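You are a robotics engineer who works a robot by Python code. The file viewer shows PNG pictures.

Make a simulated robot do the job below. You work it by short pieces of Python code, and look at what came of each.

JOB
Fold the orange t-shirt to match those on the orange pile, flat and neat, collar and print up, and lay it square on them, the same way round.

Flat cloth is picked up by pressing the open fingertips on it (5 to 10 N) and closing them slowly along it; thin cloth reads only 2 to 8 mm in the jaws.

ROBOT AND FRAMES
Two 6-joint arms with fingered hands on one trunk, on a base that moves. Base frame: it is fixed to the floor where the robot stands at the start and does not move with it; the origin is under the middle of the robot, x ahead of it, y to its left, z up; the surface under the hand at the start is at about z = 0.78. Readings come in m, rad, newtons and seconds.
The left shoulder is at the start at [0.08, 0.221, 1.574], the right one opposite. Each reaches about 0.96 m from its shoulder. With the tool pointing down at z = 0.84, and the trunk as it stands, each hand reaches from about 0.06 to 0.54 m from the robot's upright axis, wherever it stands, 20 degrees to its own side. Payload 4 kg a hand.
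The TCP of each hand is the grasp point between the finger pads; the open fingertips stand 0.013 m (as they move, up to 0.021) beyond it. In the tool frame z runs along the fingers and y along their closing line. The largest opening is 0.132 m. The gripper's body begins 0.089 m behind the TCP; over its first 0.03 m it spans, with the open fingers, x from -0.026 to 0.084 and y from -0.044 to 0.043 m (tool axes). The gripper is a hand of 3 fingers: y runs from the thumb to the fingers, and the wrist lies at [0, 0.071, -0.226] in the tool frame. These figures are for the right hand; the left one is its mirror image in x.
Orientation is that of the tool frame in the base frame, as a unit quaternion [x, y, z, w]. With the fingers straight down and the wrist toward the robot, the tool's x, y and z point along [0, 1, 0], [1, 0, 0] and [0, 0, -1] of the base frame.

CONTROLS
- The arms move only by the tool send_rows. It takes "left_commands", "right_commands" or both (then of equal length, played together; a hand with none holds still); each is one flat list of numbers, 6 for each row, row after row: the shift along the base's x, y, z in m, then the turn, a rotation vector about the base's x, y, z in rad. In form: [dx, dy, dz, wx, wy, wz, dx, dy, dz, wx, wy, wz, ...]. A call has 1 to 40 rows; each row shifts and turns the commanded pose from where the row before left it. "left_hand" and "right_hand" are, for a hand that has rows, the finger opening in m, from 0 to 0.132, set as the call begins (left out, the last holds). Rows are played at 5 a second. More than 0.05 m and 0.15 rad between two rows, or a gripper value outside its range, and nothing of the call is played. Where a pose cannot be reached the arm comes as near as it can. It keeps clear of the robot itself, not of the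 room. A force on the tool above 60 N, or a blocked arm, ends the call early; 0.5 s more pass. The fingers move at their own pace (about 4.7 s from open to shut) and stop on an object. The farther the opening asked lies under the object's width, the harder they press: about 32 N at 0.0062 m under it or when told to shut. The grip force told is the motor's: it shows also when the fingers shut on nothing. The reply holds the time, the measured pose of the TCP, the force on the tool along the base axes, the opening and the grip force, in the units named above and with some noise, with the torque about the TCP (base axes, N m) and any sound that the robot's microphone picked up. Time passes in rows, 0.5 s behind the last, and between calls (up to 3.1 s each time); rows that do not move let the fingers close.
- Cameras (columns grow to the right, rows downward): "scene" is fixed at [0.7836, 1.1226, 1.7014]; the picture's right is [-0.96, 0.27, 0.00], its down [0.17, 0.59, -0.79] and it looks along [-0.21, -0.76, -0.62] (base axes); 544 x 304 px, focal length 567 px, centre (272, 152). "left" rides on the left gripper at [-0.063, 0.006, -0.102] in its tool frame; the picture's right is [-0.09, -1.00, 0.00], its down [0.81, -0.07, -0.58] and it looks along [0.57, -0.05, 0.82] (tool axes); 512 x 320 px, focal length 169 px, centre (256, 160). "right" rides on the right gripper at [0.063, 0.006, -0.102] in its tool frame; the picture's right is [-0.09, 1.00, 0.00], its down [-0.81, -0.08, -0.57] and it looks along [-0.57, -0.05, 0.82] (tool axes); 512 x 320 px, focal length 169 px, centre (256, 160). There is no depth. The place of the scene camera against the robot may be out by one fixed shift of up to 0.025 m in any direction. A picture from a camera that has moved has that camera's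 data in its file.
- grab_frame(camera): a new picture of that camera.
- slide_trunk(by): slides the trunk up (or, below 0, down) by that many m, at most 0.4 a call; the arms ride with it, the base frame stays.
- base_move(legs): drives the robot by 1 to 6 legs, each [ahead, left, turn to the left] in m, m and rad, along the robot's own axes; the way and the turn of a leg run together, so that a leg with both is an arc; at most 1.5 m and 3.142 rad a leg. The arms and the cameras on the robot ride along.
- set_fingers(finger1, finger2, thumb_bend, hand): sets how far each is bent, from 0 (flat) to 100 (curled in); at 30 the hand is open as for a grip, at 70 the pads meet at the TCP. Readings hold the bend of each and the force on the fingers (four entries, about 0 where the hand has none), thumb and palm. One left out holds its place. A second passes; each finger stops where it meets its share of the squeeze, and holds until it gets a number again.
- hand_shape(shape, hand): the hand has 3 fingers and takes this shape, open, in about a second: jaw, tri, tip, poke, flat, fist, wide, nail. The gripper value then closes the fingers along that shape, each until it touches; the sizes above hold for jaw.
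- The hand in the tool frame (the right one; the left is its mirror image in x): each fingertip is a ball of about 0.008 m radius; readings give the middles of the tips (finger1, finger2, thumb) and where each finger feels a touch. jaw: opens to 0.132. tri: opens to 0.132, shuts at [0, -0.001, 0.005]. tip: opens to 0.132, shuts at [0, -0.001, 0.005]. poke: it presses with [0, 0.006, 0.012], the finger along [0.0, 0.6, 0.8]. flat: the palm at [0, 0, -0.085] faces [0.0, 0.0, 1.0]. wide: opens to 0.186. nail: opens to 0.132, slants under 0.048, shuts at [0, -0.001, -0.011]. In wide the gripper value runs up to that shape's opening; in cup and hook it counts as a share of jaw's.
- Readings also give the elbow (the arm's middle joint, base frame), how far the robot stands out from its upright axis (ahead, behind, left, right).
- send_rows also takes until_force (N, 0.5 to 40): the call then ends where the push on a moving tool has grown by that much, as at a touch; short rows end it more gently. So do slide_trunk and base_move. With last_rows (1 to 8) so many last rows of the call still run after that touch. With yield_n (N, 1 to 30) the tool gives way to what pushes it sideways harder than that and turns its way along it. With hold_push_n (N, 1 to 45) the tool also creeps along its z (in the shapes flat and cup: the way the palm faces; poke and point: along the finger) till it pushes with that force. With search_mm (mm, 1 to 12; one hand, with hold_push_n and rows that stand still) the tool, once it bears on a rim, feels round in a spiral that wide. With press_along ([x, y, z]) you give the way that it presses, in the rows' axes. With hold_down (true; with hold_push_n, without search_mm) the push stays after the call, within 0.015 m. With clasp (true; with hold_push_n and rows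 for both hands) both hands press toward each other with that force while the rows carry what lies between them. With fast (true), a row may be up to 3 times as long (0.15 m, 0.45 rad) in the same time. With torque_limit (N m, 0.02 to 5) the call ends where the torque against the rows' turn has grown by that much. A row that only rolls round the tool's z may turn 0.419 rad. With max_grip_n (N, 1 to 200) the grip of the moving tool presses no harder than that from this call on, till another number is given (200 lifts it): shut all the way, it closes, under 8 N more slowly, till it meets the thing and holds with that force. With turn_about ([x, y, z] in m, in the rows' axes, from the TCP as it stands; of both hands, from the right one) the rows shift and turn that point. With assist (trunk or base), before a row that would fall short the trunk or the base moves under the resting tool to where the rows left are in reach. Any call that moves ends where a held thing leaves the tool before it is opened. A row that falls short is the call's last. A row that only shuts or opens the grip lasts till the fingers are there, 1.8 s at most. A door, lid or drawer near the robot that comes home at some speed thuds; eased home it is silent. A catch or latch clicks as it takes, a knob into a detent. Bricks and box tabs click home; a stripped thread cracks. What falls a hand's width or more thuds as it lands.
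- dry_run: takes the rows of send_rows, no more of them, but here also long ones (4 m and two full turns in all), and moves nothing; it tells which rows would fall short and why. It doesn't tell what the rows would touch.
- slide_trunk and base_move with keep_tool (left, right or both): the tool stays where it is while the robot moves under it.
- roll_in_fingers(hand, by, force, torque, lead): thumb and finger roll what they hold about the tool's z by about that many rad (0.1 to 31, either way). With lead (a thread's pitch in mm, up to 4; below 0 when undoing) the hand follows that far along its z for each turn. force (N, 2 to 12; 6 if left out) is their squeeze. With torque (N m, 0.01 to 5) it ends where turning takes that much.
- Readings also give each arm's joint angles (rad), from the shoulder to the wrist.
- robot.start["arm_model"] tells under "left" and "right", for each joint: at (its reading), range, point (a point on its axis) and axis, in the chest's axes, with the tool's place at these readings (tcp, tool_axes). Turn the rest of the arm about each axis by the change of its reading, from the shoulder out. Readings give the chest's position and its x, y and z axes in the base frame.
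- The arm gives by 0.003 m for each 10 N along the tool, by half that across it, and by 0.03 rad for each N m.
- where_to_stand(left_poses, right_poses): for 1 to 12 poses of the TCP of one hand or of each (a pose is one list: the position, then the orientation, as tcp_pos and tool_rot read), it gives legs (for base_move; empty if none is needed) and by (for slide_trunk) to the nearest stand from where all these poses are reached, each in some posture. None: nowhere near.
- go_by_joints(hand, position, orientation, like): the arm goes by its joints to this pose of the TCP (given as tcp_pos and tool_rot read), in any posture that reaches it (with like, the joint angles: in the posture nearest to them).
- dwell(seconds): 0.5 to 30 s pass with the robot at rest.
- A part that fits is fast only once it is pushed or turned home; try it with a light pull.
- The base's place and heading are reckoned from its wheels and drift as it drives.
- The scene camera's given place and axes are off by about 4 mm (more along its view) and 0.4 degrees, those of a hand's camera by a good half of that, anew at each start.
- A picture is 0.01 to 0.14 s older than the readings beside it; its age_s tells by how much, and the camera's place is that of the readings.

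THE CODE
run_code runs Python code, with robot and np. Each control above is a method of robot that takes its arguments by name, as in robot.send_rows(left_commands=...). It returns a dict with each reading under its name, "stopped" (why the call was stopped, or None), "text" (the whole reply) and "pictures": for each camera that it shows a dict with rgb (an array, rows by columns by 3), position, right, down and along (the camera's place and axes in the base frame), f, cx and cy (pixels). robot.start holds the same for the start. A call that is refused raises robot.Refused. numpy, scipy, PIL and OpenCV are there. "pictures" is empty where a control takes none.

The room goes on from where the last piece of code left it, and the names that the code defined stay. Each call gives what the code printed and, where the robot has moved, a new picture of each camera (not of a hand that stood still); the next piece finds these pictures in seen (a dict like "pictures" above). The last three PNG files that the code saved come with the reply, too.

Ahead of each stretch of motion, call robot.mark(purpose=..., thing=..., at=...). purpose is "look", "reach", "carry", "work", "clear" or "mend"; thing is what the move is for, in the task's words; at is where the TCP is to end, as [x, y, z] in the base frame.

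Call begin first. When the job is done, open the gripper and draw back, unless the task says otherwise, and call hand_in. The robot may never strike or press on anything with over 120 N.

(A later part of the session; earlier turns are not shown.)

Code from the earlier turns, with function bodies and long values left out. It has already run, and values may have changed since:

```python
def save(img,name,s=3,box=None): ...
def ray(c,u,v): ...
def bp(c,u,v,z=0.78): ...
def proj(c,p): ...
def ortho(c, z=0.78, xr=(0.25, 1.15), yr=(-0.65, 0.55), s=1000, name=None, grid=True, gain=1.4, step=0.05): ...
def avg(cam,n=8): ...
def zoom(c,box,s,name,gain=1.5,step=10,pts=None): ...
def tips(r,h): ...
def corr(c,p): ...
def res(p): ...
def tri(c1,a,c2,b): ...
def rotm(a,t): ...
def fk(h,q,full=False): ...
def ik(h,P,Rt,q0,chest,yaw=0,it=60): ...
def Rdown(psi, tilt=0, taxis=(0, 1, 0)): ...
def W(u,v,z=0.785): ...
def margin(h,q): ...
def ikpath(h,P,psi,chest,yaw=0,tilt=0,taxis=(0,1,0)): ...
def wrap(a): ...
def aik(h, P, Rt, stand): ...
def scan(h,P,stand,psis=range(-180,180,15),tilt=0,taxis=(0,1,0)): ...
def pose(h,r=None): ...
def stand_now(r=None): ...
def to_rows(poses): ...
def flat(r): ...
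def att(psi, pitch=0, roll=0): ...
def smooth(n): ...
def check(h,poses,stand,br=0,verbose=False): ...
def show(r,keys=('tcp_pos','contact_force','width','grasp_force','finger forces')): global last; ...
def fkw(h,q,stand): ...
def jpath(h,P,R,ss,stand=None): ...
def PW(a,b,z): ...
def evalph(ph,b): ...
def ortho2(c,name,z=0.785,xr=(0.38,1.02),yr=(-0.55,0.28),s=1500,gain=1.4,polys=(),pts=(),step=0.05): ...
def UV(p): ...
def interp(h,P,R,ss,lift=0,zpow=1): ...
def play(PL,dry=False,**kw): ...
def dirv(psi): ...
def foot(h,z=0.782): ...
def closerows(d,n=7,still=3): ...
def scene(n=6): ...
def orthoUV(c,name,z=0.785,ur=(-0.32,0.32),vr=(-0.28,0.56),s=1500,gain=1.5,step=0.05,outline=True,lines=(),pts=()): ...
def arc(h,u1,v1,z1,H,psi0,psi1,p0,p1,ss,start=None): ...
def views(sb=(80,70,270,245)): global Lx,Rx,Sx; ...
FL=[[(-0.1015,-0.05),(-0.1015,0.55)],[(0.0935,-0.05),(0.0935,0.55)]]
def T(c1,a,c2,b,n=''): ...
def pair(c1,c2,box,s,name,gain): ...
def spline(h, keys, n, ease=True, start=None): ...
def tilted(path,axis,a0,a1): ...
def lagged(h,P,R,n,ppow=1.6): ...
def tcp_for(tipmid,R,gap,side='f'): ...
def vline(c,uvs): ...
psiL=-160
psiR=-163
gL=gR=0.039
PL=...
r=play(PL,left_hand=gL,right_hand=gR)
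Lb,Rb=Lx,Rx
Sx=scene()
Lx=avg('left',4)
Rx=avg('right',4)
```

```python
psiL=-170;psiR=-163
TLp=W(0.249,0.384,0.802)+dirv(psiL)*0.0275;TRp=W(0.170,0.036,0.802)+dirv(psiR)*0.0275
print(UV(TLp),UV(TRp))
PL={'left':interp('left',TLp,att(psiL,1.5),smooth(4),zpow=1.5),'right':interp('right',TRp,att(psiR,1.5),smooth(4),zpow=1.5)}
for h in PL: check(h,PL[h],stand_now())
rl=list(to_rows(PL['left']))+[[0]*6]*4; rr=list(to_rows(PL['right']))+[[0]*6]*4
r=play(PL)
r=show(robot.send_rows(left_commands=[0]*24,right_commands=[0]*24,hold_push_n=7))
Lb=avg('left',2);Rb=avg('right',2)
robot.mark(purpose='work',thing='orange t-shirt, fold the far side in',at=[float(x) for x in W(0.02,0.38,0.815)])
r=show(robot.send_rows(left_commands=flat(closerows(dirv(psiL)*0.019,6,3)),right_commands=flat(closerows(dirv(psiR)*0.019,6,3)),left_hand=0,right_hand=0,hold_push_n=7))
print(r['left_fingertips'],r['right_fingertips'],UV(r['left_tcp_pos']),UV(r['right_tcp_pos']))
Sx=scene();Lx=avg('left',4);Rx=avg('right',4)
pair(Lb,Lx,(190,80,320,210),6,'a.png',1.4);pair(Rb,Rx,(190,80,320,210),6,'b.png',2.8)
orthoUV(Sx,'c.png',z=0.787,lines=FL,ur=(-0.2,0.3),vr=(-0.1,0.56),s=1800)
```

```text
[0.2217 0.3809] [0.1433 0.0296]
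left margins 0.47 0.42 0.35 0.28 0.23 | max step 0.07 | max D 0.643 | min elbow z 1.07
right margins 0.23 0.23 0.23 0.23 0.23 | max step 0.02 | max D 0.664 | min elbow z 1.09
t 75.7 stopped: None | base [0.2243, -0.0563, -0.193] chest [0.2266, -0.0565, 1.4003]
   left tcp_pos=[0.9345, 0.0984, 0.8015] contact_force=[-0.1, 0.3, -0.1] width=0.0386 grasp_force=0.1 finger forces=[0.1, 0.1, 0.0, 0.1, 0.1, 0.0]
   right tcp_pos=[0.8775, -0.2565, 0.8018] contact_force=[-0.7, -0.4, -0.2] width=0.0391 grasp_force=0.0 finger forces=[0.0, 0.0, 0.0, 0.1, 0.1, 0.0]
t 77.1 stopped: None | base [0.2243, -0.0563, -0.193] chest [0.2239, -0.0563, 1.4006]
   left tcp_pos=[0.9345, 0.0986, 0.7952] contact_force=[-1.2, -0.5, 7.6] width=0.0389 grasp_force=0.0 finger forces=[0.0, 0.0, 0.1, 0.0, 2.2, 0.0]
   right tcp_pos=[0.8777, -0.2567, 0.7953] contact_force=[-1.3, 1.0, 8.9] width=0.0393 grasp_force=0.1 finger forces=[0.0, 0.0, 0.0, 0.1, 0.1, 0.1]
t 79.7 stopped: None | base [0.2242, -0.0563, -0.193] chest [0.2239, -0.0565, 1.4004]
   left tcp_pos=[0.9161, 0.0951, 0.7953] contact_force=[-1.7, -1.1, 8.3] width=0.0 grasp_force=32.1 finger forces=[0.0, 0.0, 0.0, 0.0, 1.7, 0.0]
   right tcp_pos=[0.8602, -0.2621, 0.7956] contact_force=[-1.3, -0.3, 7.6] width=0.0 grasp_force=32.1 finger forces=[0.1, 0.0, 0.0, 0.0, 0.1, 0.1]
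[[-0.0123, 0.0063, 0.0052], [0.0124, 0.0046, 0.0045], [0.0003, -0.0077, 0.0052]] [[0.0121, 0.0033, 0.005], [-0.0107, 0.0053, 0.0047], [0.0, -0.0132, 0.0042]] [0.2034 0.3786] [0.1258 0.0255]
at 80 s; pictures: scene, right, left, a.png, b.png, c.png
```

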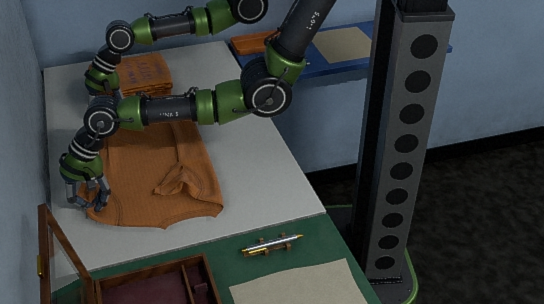

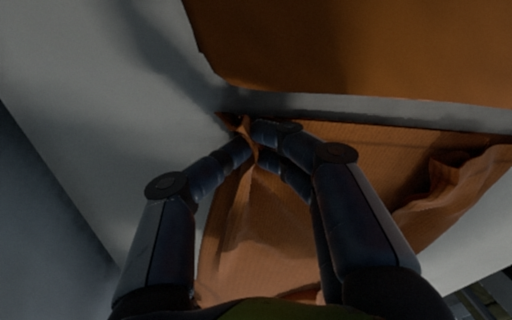

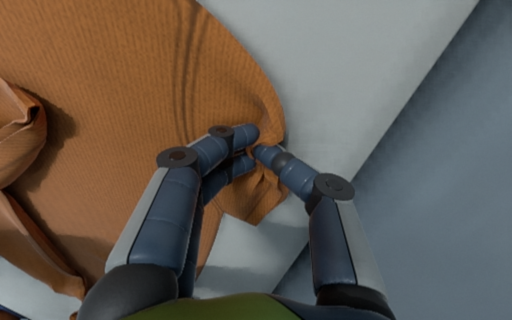

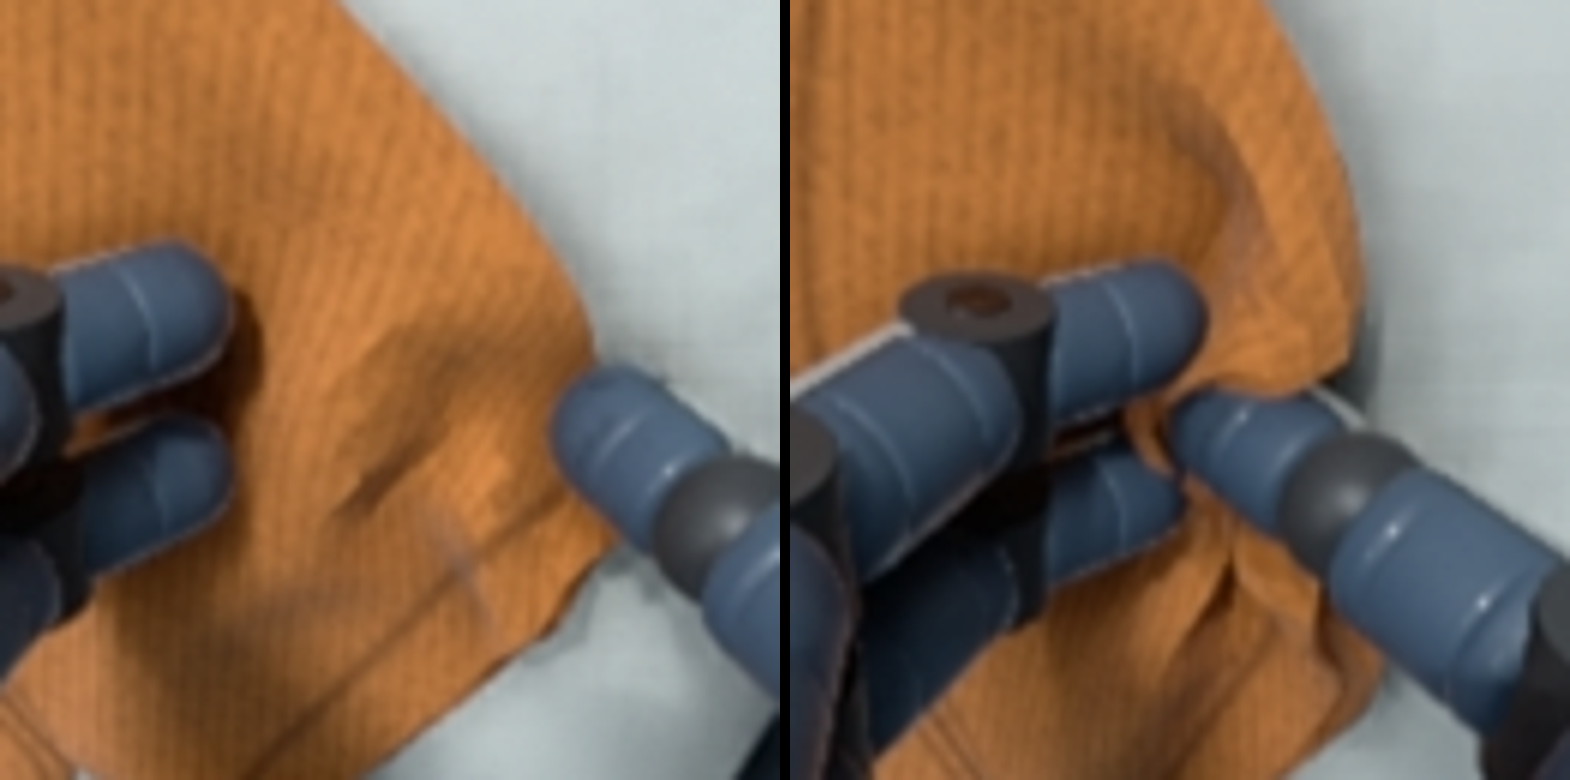

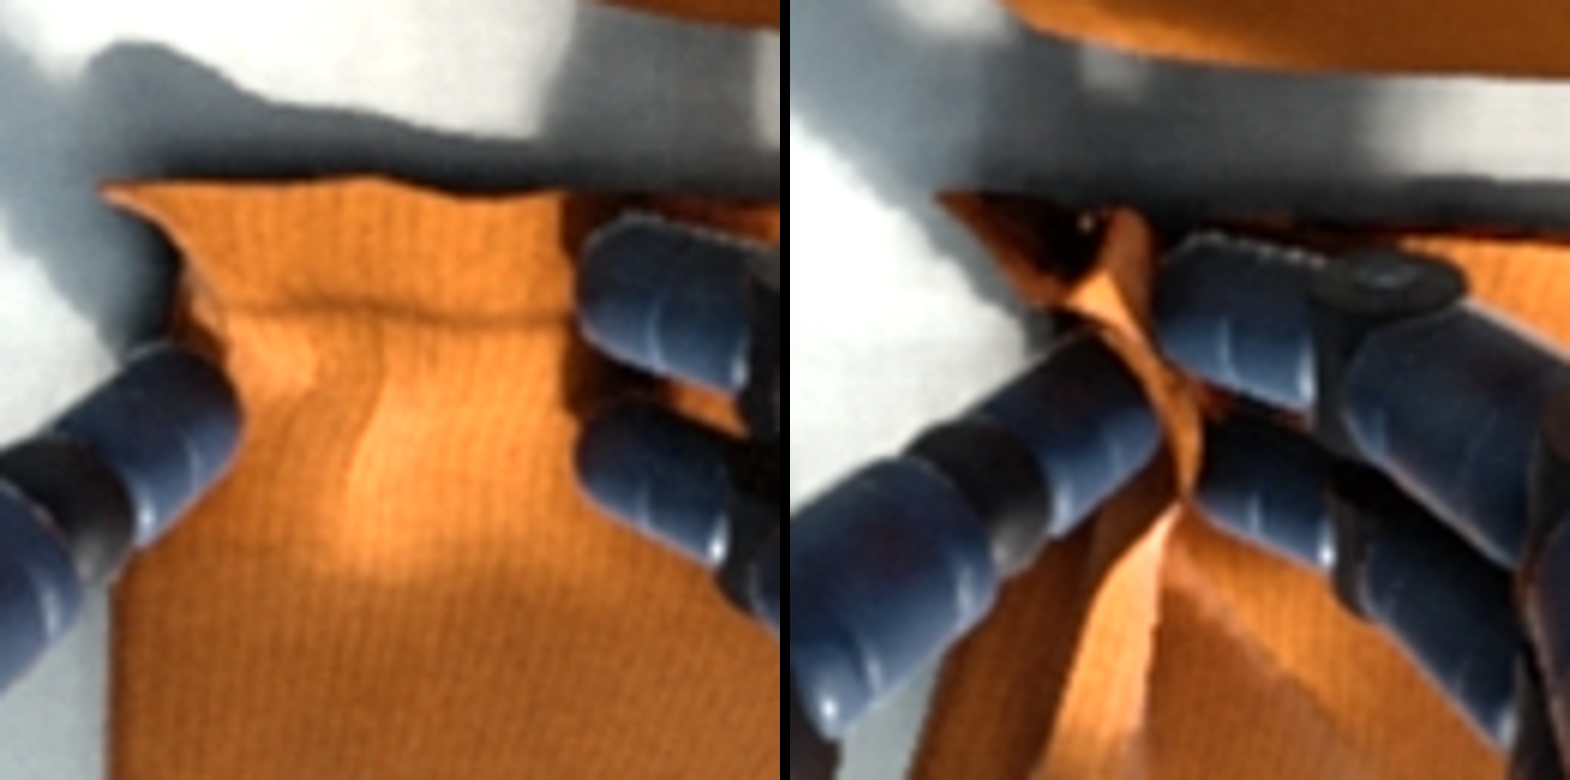

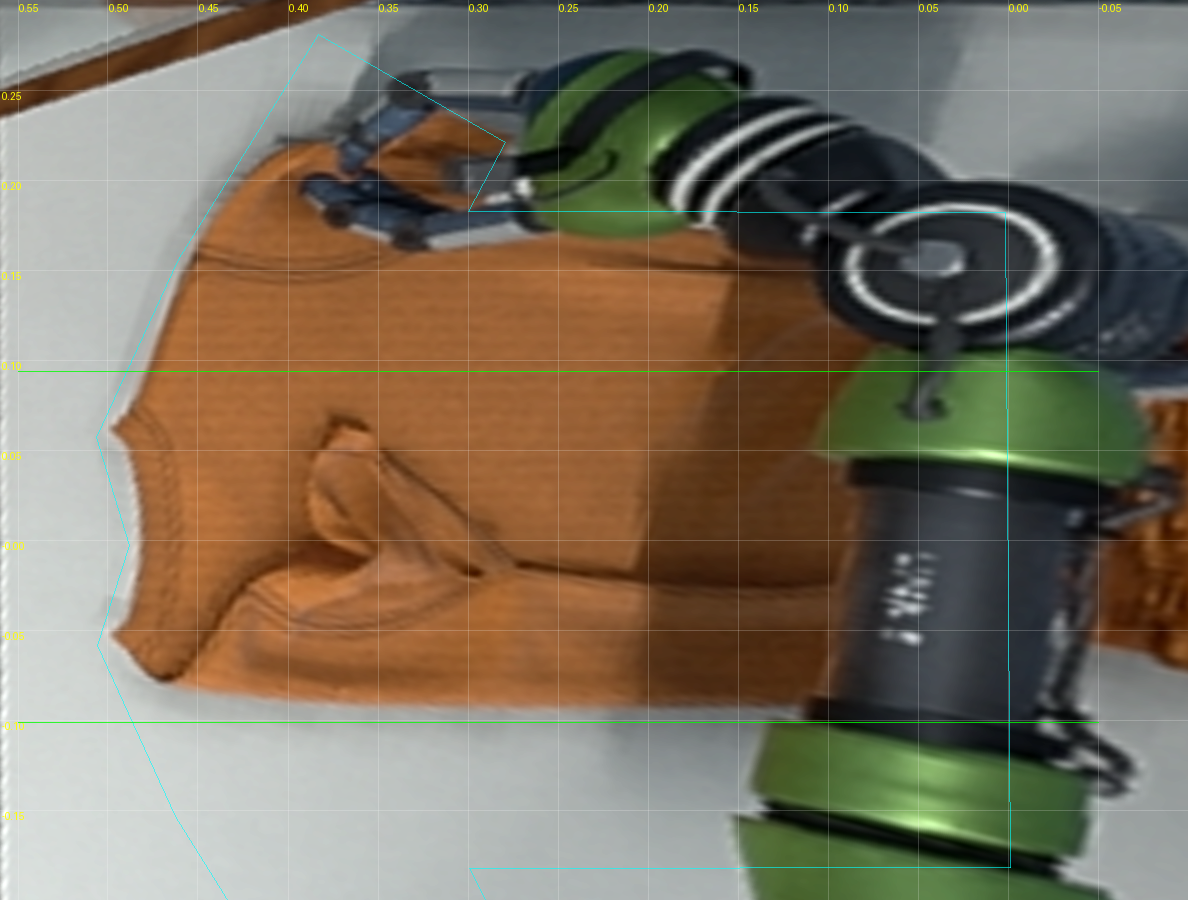

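```python
FL=[[(-0.092,-0.05),(-0.092,0.55)],[(0.103,-0.05),(0.103,0.55)]]
PL={'left':spline('left',[(0,0,0,0,-170,1.5,0),(0.4,0.172,0.380,0.846,-170,-3,0),(1,0.110,0.382,0.892,-168,-10,0)],10),
    'right':spline('right',[(0,0,0,0,-163,1.5,0),(0.4,0.121,0.026,0.815,-163,-2,0),(1,0.108,0.026,0.832,-164,-10,0)],10)}
for h in PL: check(h,PL[h],stand_now())
r=play(PL)
Sx=scene();Lx=avg('left',4);Rx=avg('right',4)
zoom(Sx,(60,70,240,240),6,'a.png',step=0,gain=1.8)
zoom(Lx,(100,0,400,320),3,'b.png',step=0,gain=1.3)
zoom(Rx,(130,40,400,320),4,'c.png',step=0,gain=2.4)
```

```text
left margins 0.25 0.24 0.23 0.23 0.23 0.23 0.24 0.26 0.27 0.29 0.31 | max step 0.09 | max D 0.633 | min elbow z 1.03
right margins 0.24 0.24 0.24 0.24 0.24 0.24 0.25 0.25 0.25 0.26 0.26 | max step 0.04 | max D 0.653 | min elbow z 1.05
t 82.3 stopped: None | base [0.2243, -0.0563, -0.193] chest [0.2251, -0.0566, 1.4003]
   left tcp_pos=[0.8224, 0.0936, 0.8887] contact_force=[-0.5, -0.4, 0.0] width=0.0 grasp_force=32.1 finger forces=[0.0, 0.0, 0.1, 0.1, 0.1, 0.0]
   right tcp_pos=[0.8415, -0.2626, 0.8284] contact_force=[-0.1, 0.4, 0.0] width=0.0 grasp_force=31.7 finger forces=[0.1, 0.0, 0.0, 0.0, 0.0, 0.0]
at 83 s; pictures: scene, right, left, a.png, b.png, c.png
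```

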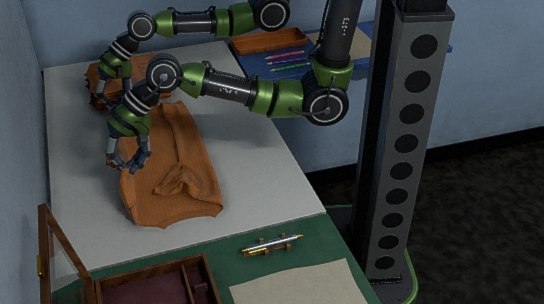

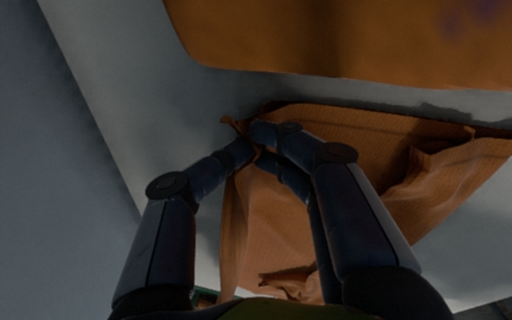

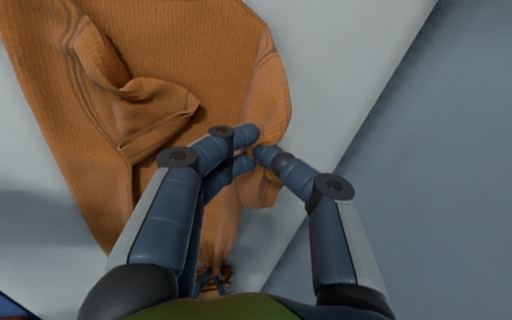

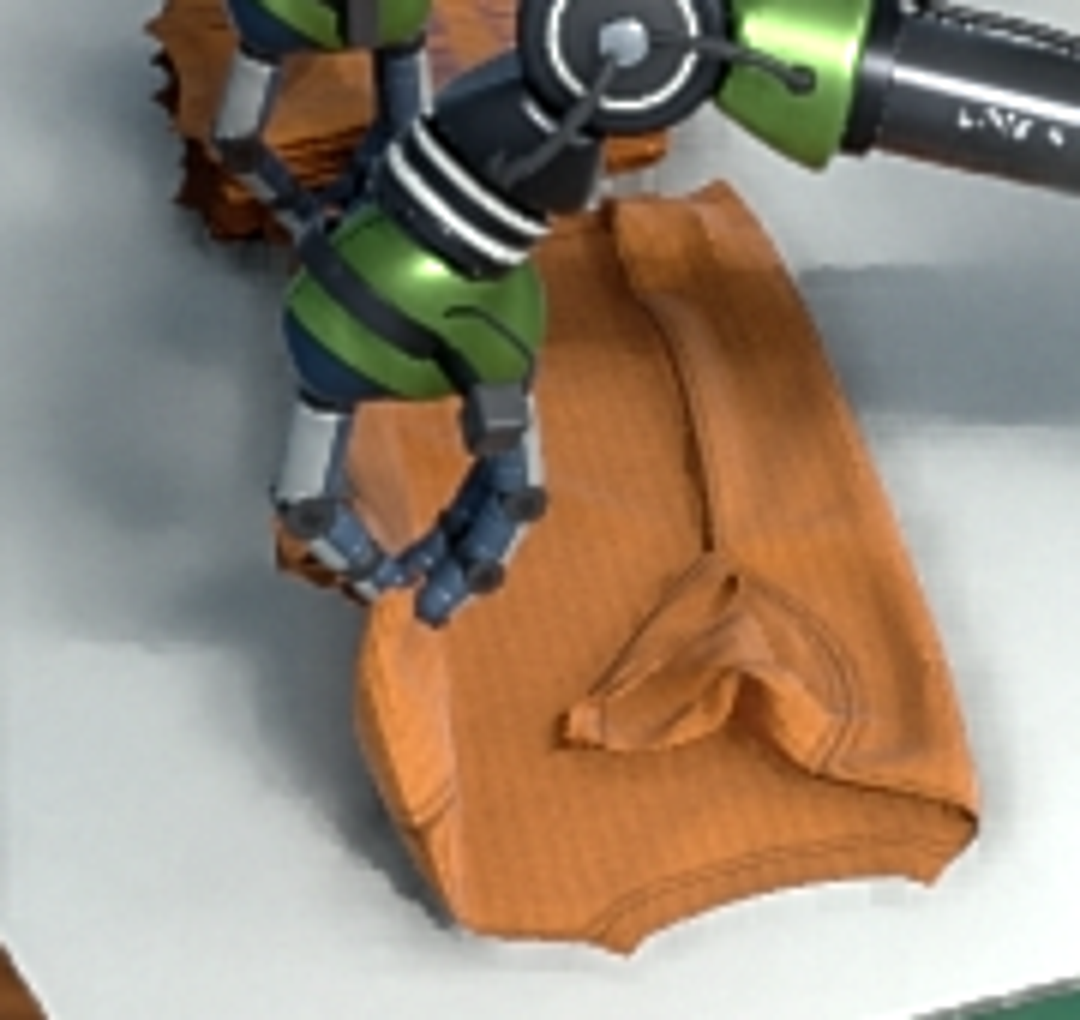

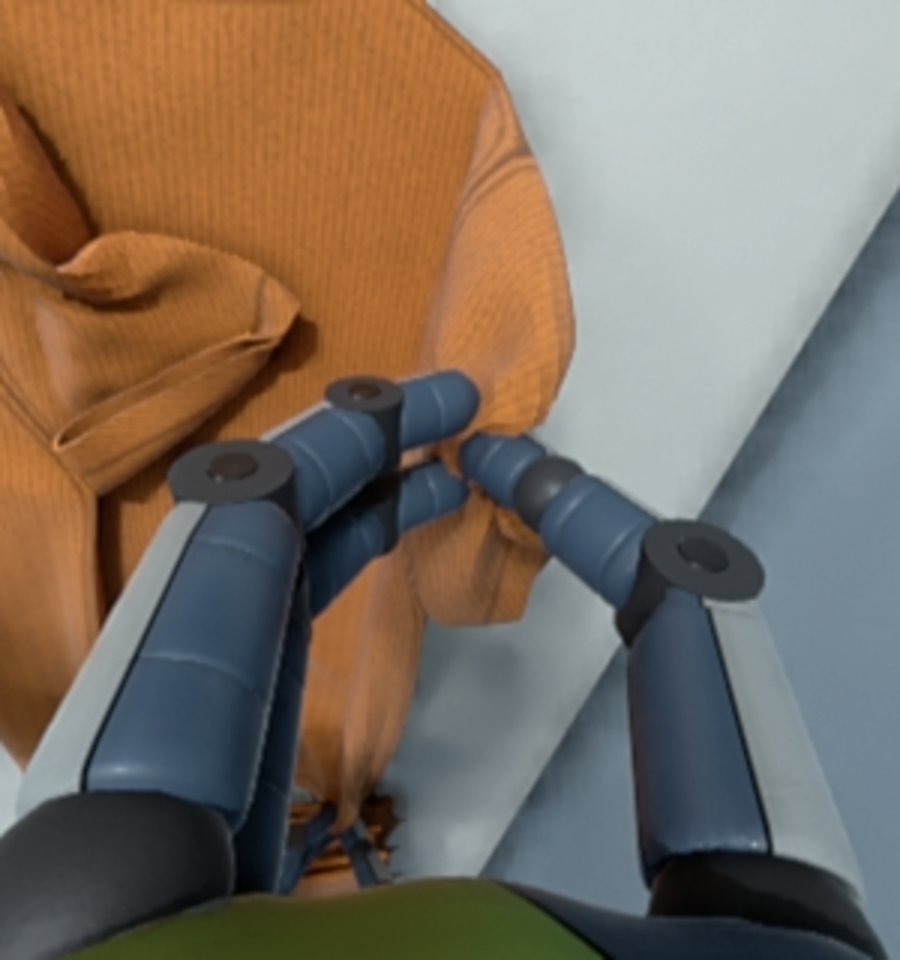

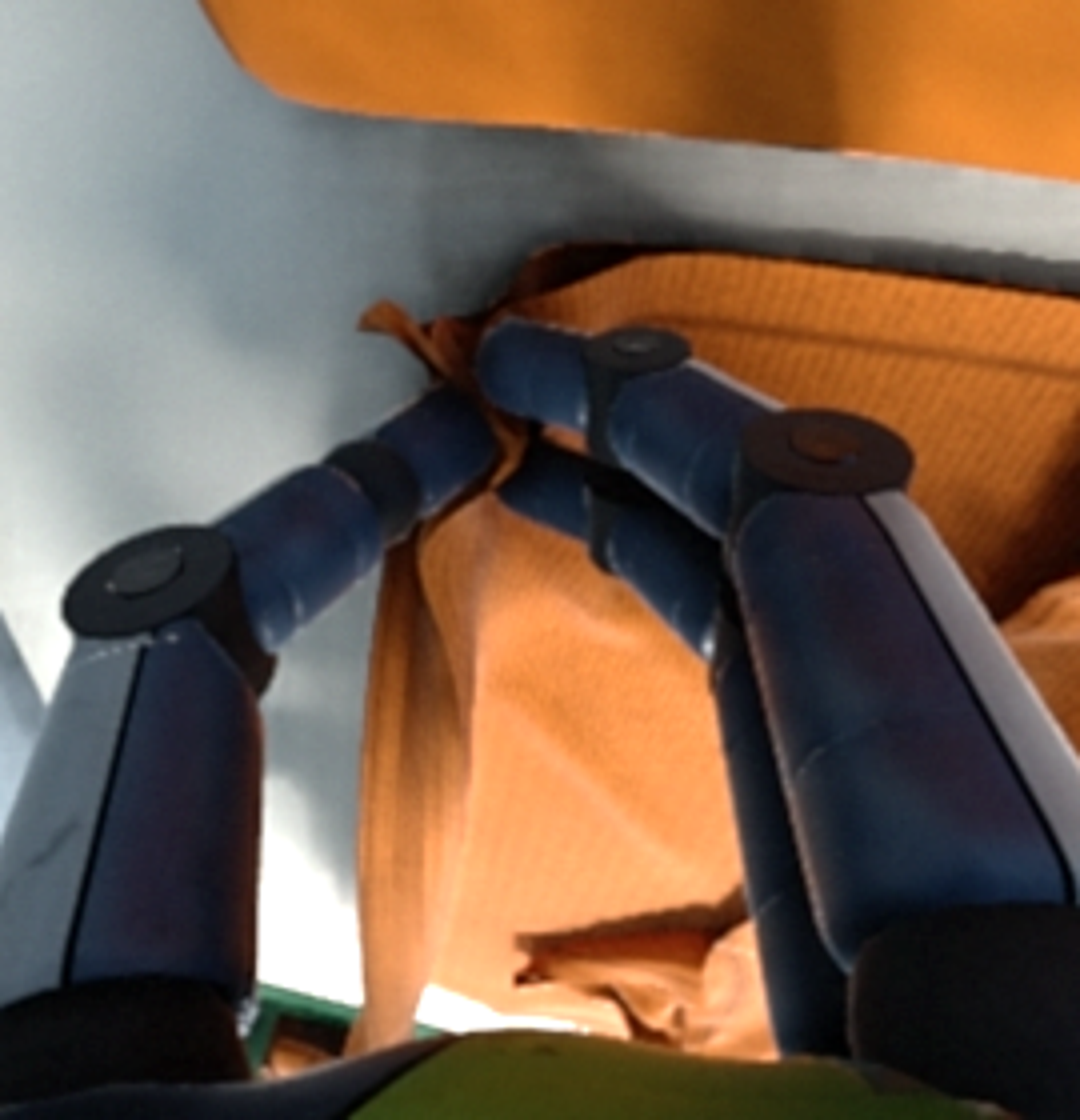

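```python
T(Lx,(120,89.5),Sx,(183.3,182.5),'kink');T(Lx,(200,102),Sx,(153,190.5),'tip');T(Lx,(118,147.5),Sx,(182.5,166),'cuffLo');T(Lx,(266.5,24),Sx,(137,225),'topcorner')
orthoUV(Sx,'a.png',z=0.785,lines=FL,ur=(-0.2,0.25),vr=(-0.1,0.56),s=1800)
zoom(Rx,(220,250,340,310),10,'b.png',gain=1.8,step=0,pts=[W(u,0.37,z) for z in (0.783,0.793,0.803,0.813) for u in (0.06,0,-0.04)])
orthoUV(Lx,'c.png',z=0.785,lines=FL,ur=(-0.15,0.25),vr=(0,0.56),s=1800,gain=1.3)
```

```text
kink uv [-0.0044  0.3834] z 0.8096 err 0.0029
tip uv [0.066  0.3853] z 0.8081 err 0.0014
cuffLo uv [-0.0165  0.3199] z 0.8082 err 0.0009
topcorner uv [0.1189 0.4636] z 0.7869 err 0.0012
at 83 s; pictures: a.png, b.png, c.png
```

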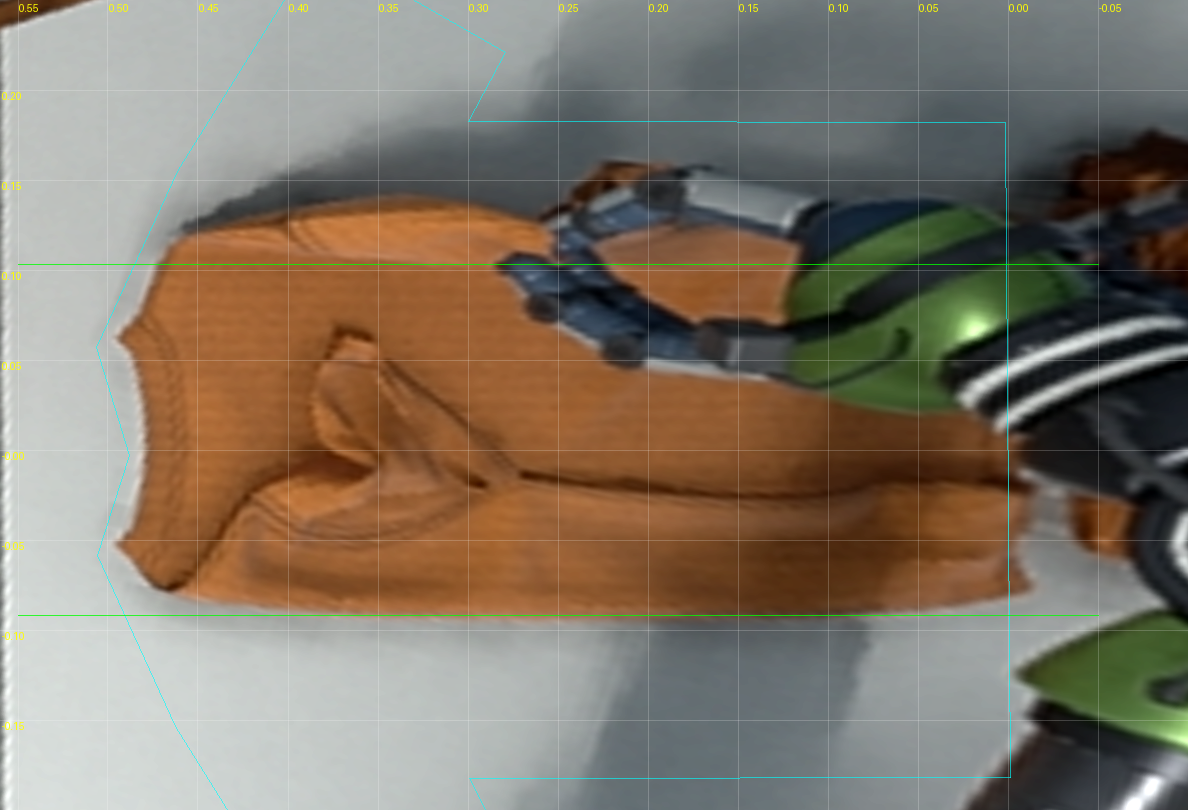

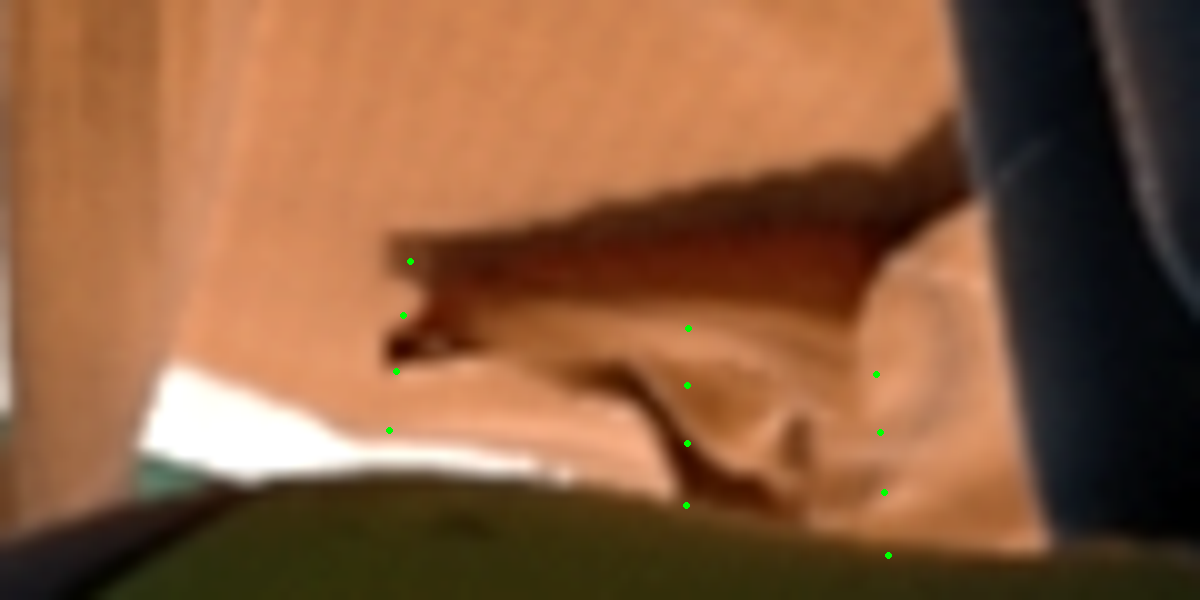

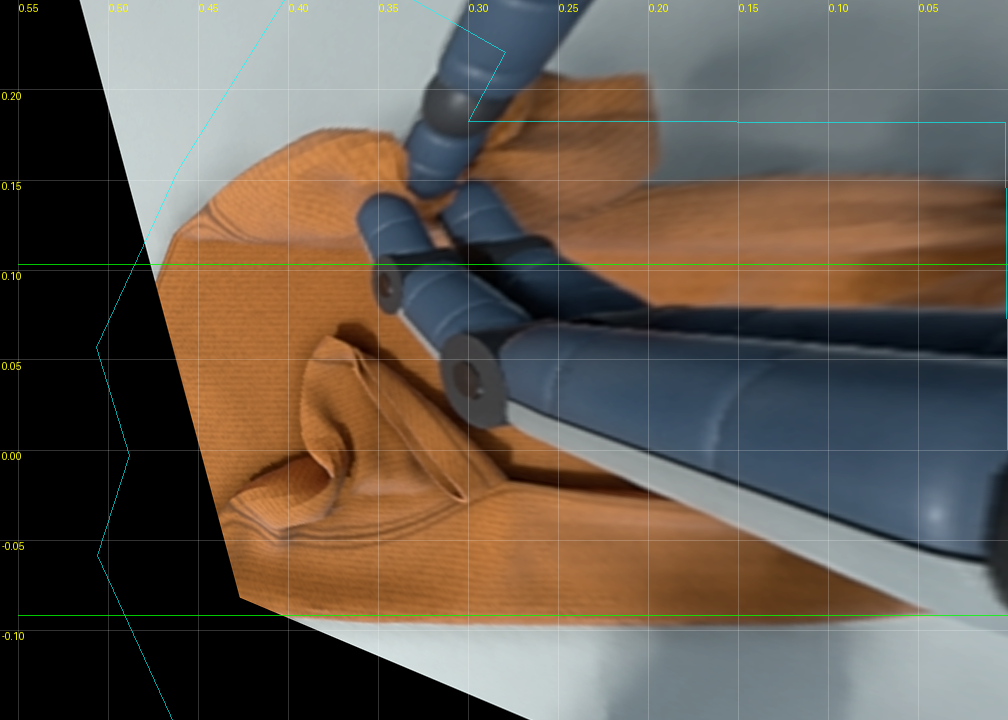

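```python
PL={'left':spline('left',[(0,0,0,0,-168,-10,0),(0.5,0.066,0.384,0.857,-168,-18,0),(1,0.022,0.385,0.820,-168,-25,0)],10),
    'right':spline('right',[(0,0,0,0,-164,-10,0),(0.5,0.100,0.026,0.819,-165,-18,0),(1,0.088,0.026,0.809,-166,-25,0)],10)}
for h in PL: check(h,PL[h],stand_now())
r=play(PL)
def three(z=0.788):
    global Sx,Lx,Rx
    Sx=scene();Lx=avg('left',4);Rx=avg('right',4)
    orthoUV(Sx,'a.png',z=z,lines=FL,ur=(-0.16,0.2),vr=(-0.1,0.56),s=2000)
    orthoUV(Lx,'b.png',z=z,lines=FL,ur=(-0.16,0.2),vr=(-0.05,0.56),s=2000,gain=1.3)
    orthoUV(Rx,'c.png',z=z,lines=FL,ur=(-0.16,0.2),vr=(-0.1,0.5),s=2000,gain=2.2)
three()
```

```text
left margins 0.30 0.33 0.35 0.39 0.44 0.51 0.58 0.62 0.63 0.64 0.65 | max step 0.08 | max D 0.482 | min elbow z 1.02
right margins 0.27 0.27 0.29 0.30 0.33 0.35 0.38 0.41 0.44 0.47 0.50 | max step 0.04 | max D 0.596 | min elbow z 1.03
t 85.1 stopped: None | base [0.2243, -0.0563, -0.193] chest [0.224, -0.0564, 1.4004]
   left tcp_pos=[0.7344, 0.0897, 0.8201] contact_force=[-0.2, 0.1, -0.6] width=0.0 grasp_force=32.0 finger forces=[0.0, 0.0, 0.0, 0.0, 0.1, 0.0]
   right tcp_pos=[0.8222, -0.2639, 0.8088] contact_force=[-0.5, 0.2, -0.9] width=0.0 grasp_force=32.4 finger forces=[0.0, 0.0, 0.0, 0.1, 0.1, 0.0]
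at 85 s; pictures: scene, right, left, a.png, b.png, c.png
```

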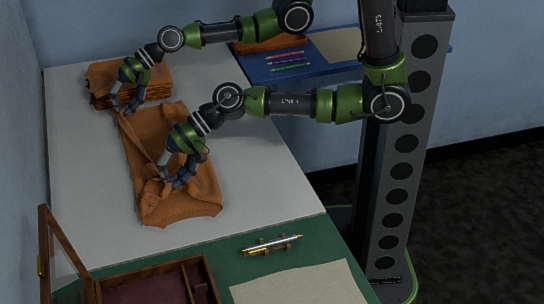

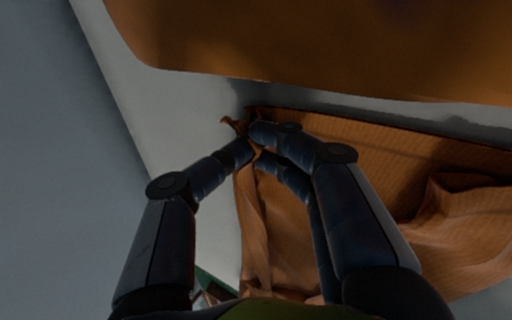

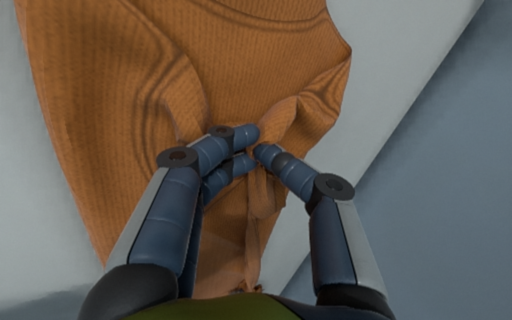

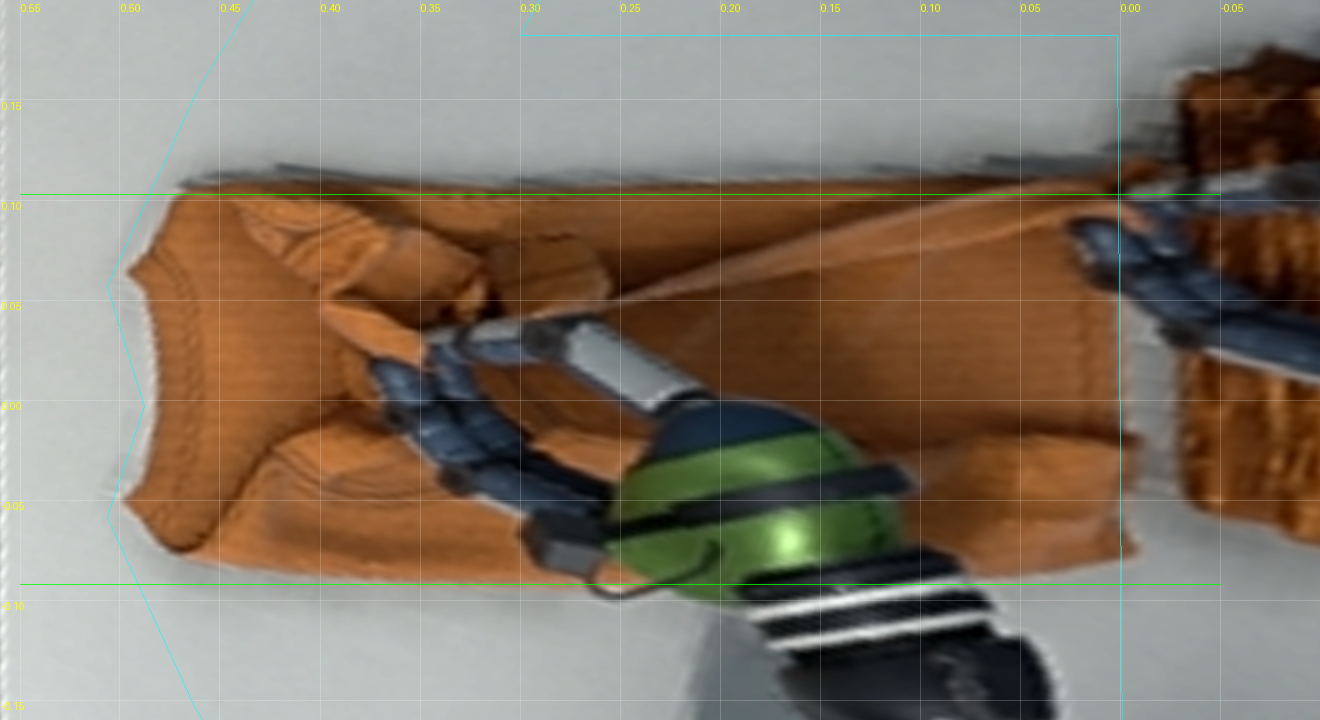

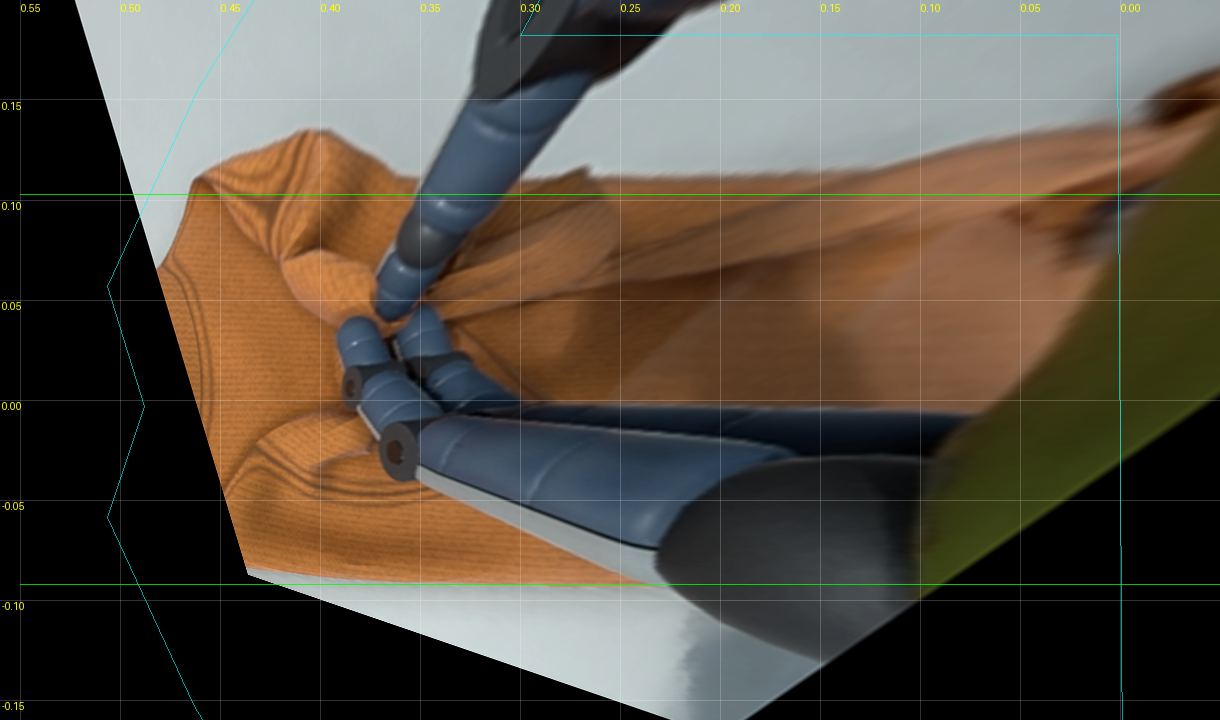

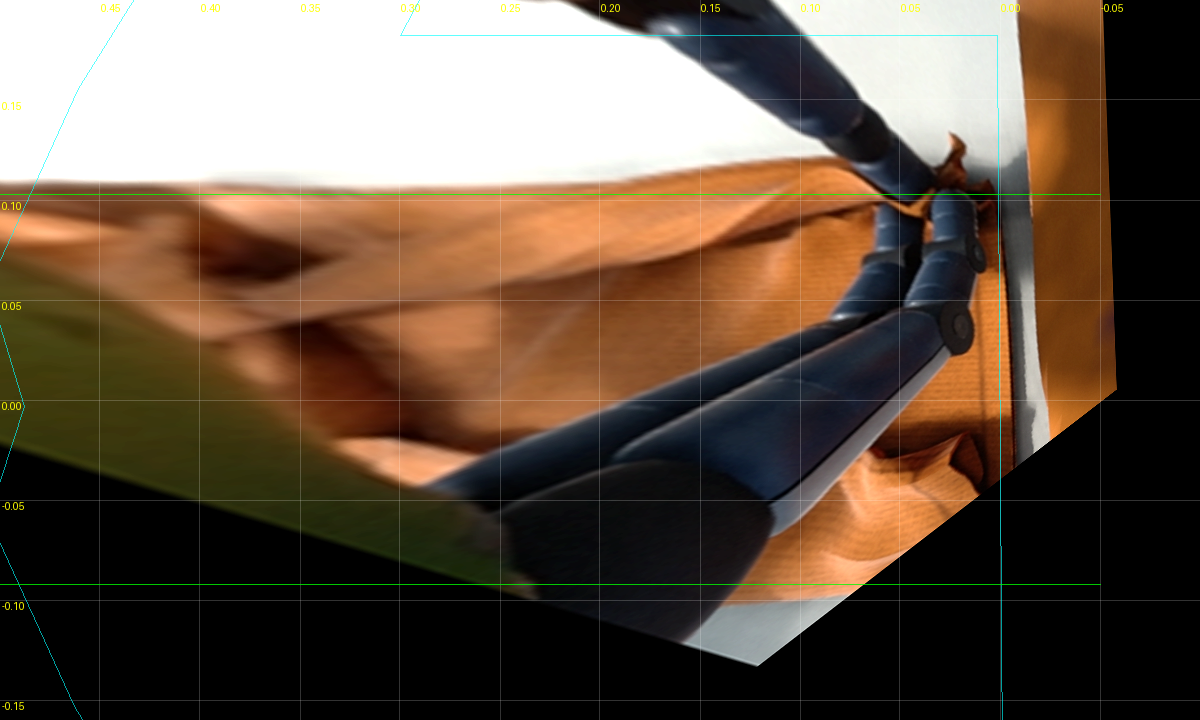

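```python
zoom(Sx,(105,85,240,240),7,'a.png',step=10,gain=1.9)
zoom(Lx,(130,0,390,260),4,'b.png',step=10,gain=1.4)
zoom(Rx,(180,80,330,310),5,'c.png',step=10,gain=2.4)
```

```text
at 85 s; pictures: a.png, b.png, c.png
```

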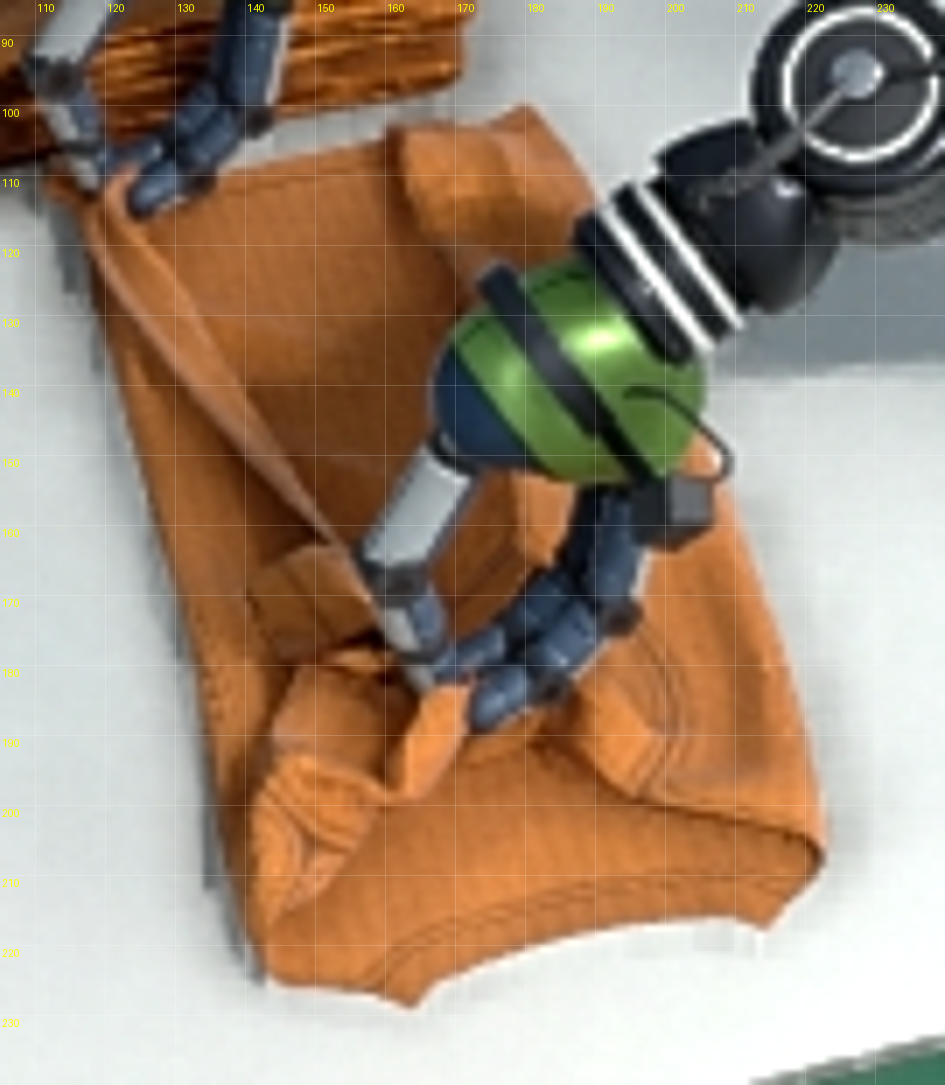

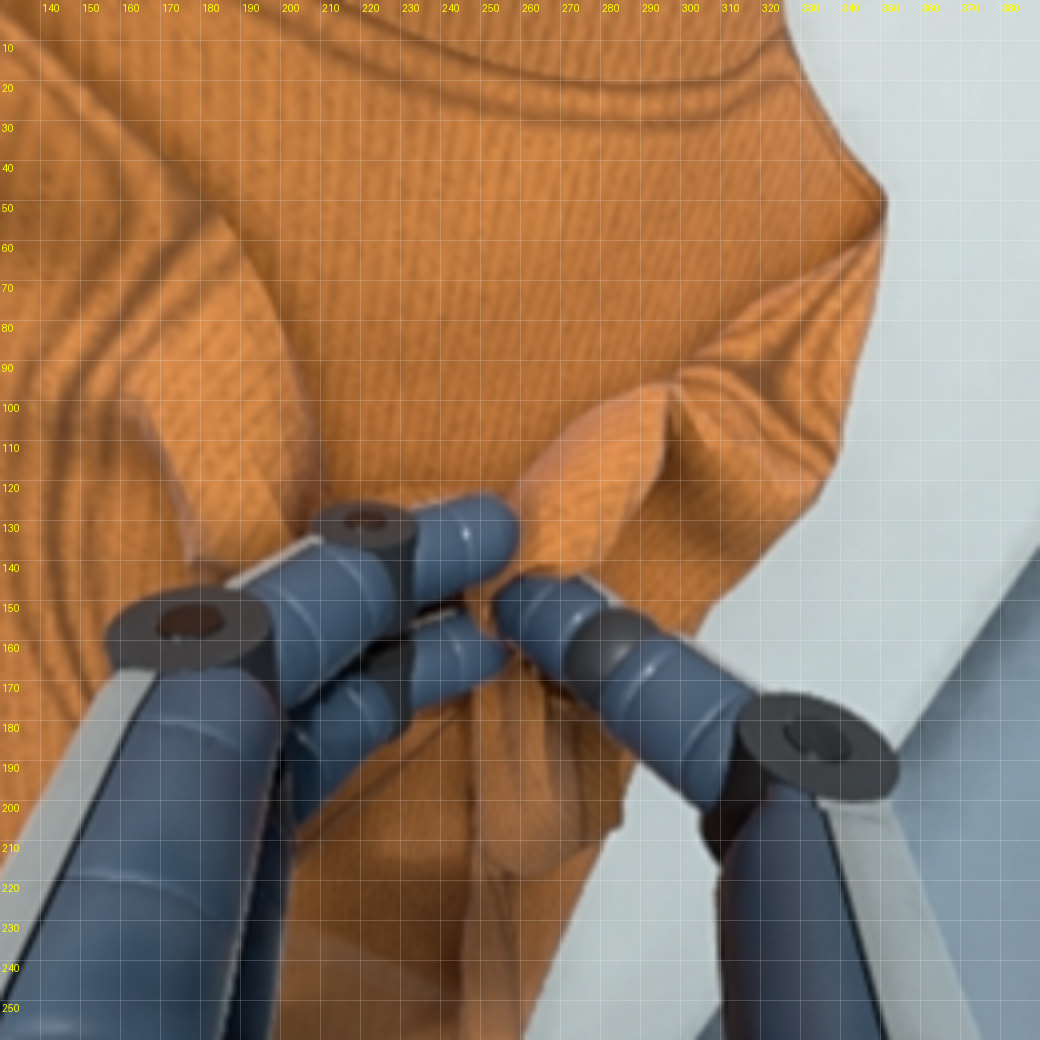

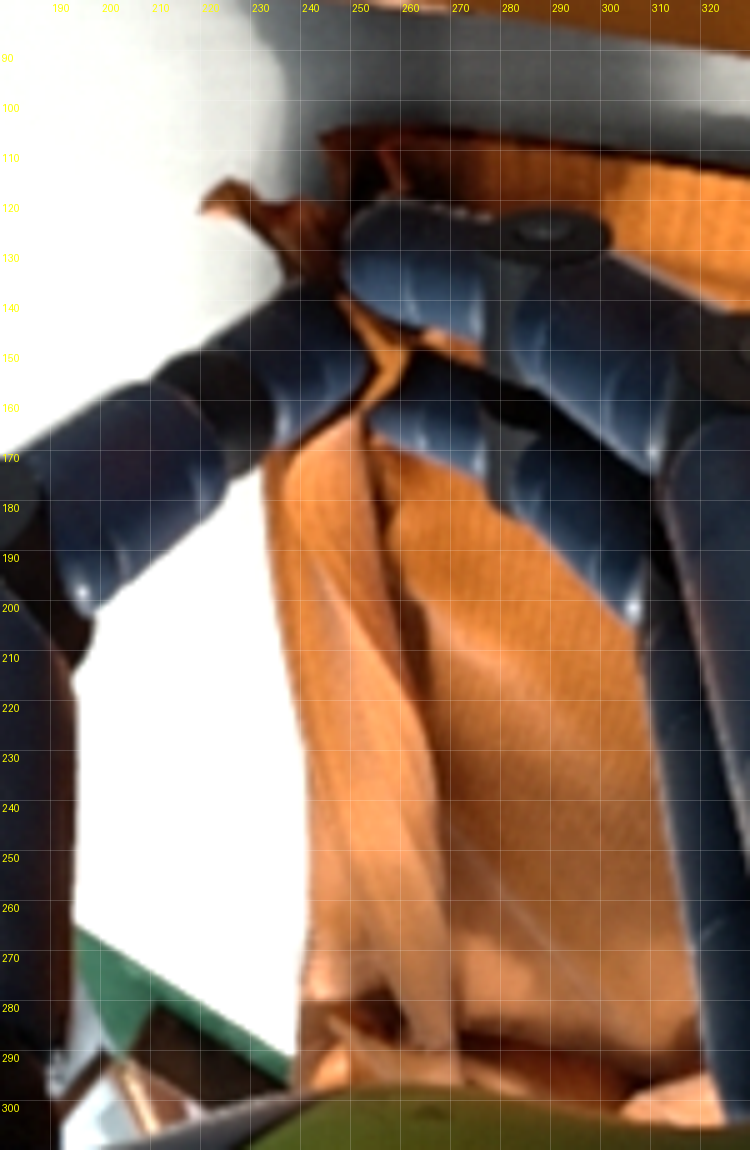

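```python
PL={'left':interp('left',W(0.009,0.376,0.816),att(-172,-25),smooth(4)),'right':interp('right',W(0.076,0.026,0.806),att(-166,-25),smooth(4))}
for h in PL: check(h,PL[h],stand_now())
r=play(PL)
Sx=scene();Lx=avg('left',4);Rx=avg('right',4)
orthoUV(Sx,'a.png',z=0.788,lines=FL,ur=(-0.16,0.2),vr=(-0.1,0.56),s=2000)
zoom(Lx,(130,0,390,260),4,'b.png',step=10,gain=1.4)
zoom(Rx,(180,80,330,310),5,'c.png',step=10,gain=2.4)
```

```text
left margins 0.65 0.65 0.64 0.64 0.64 | max step 0.02 | max D 0.475 | min elbow z 1.04
right margins 0.50 0.50 0.50 0.50 0.51 | max step 0.01 | max D 0.580 | min elbow z 1.03
t 86.4 stopped: None | base [0.2243, -0.0563, -0.193] chest [0.2241, -0.0564, 1.4003]
   left tcp_pos=[0.7223, 0.081, 0.8155] contact_force=[0.5, -0.1, -0.1] width=0.0 grasp_force=31.3 finger forces=[0.1, 0.1, 0.0, 0.1, 0.0, 0.1]
   right tcp_pos=[0.8107, -0.2642, 0.8058] contact_force=[0.0, -0.5, -0.9] width=0.0 grasp_force=31.9 finger forces=[0.0, 0.0, 0.0, 0.0, 0.1, 0.0]
at 86 s; pictures: scene, right, left, a.png, b.png, c.png
```

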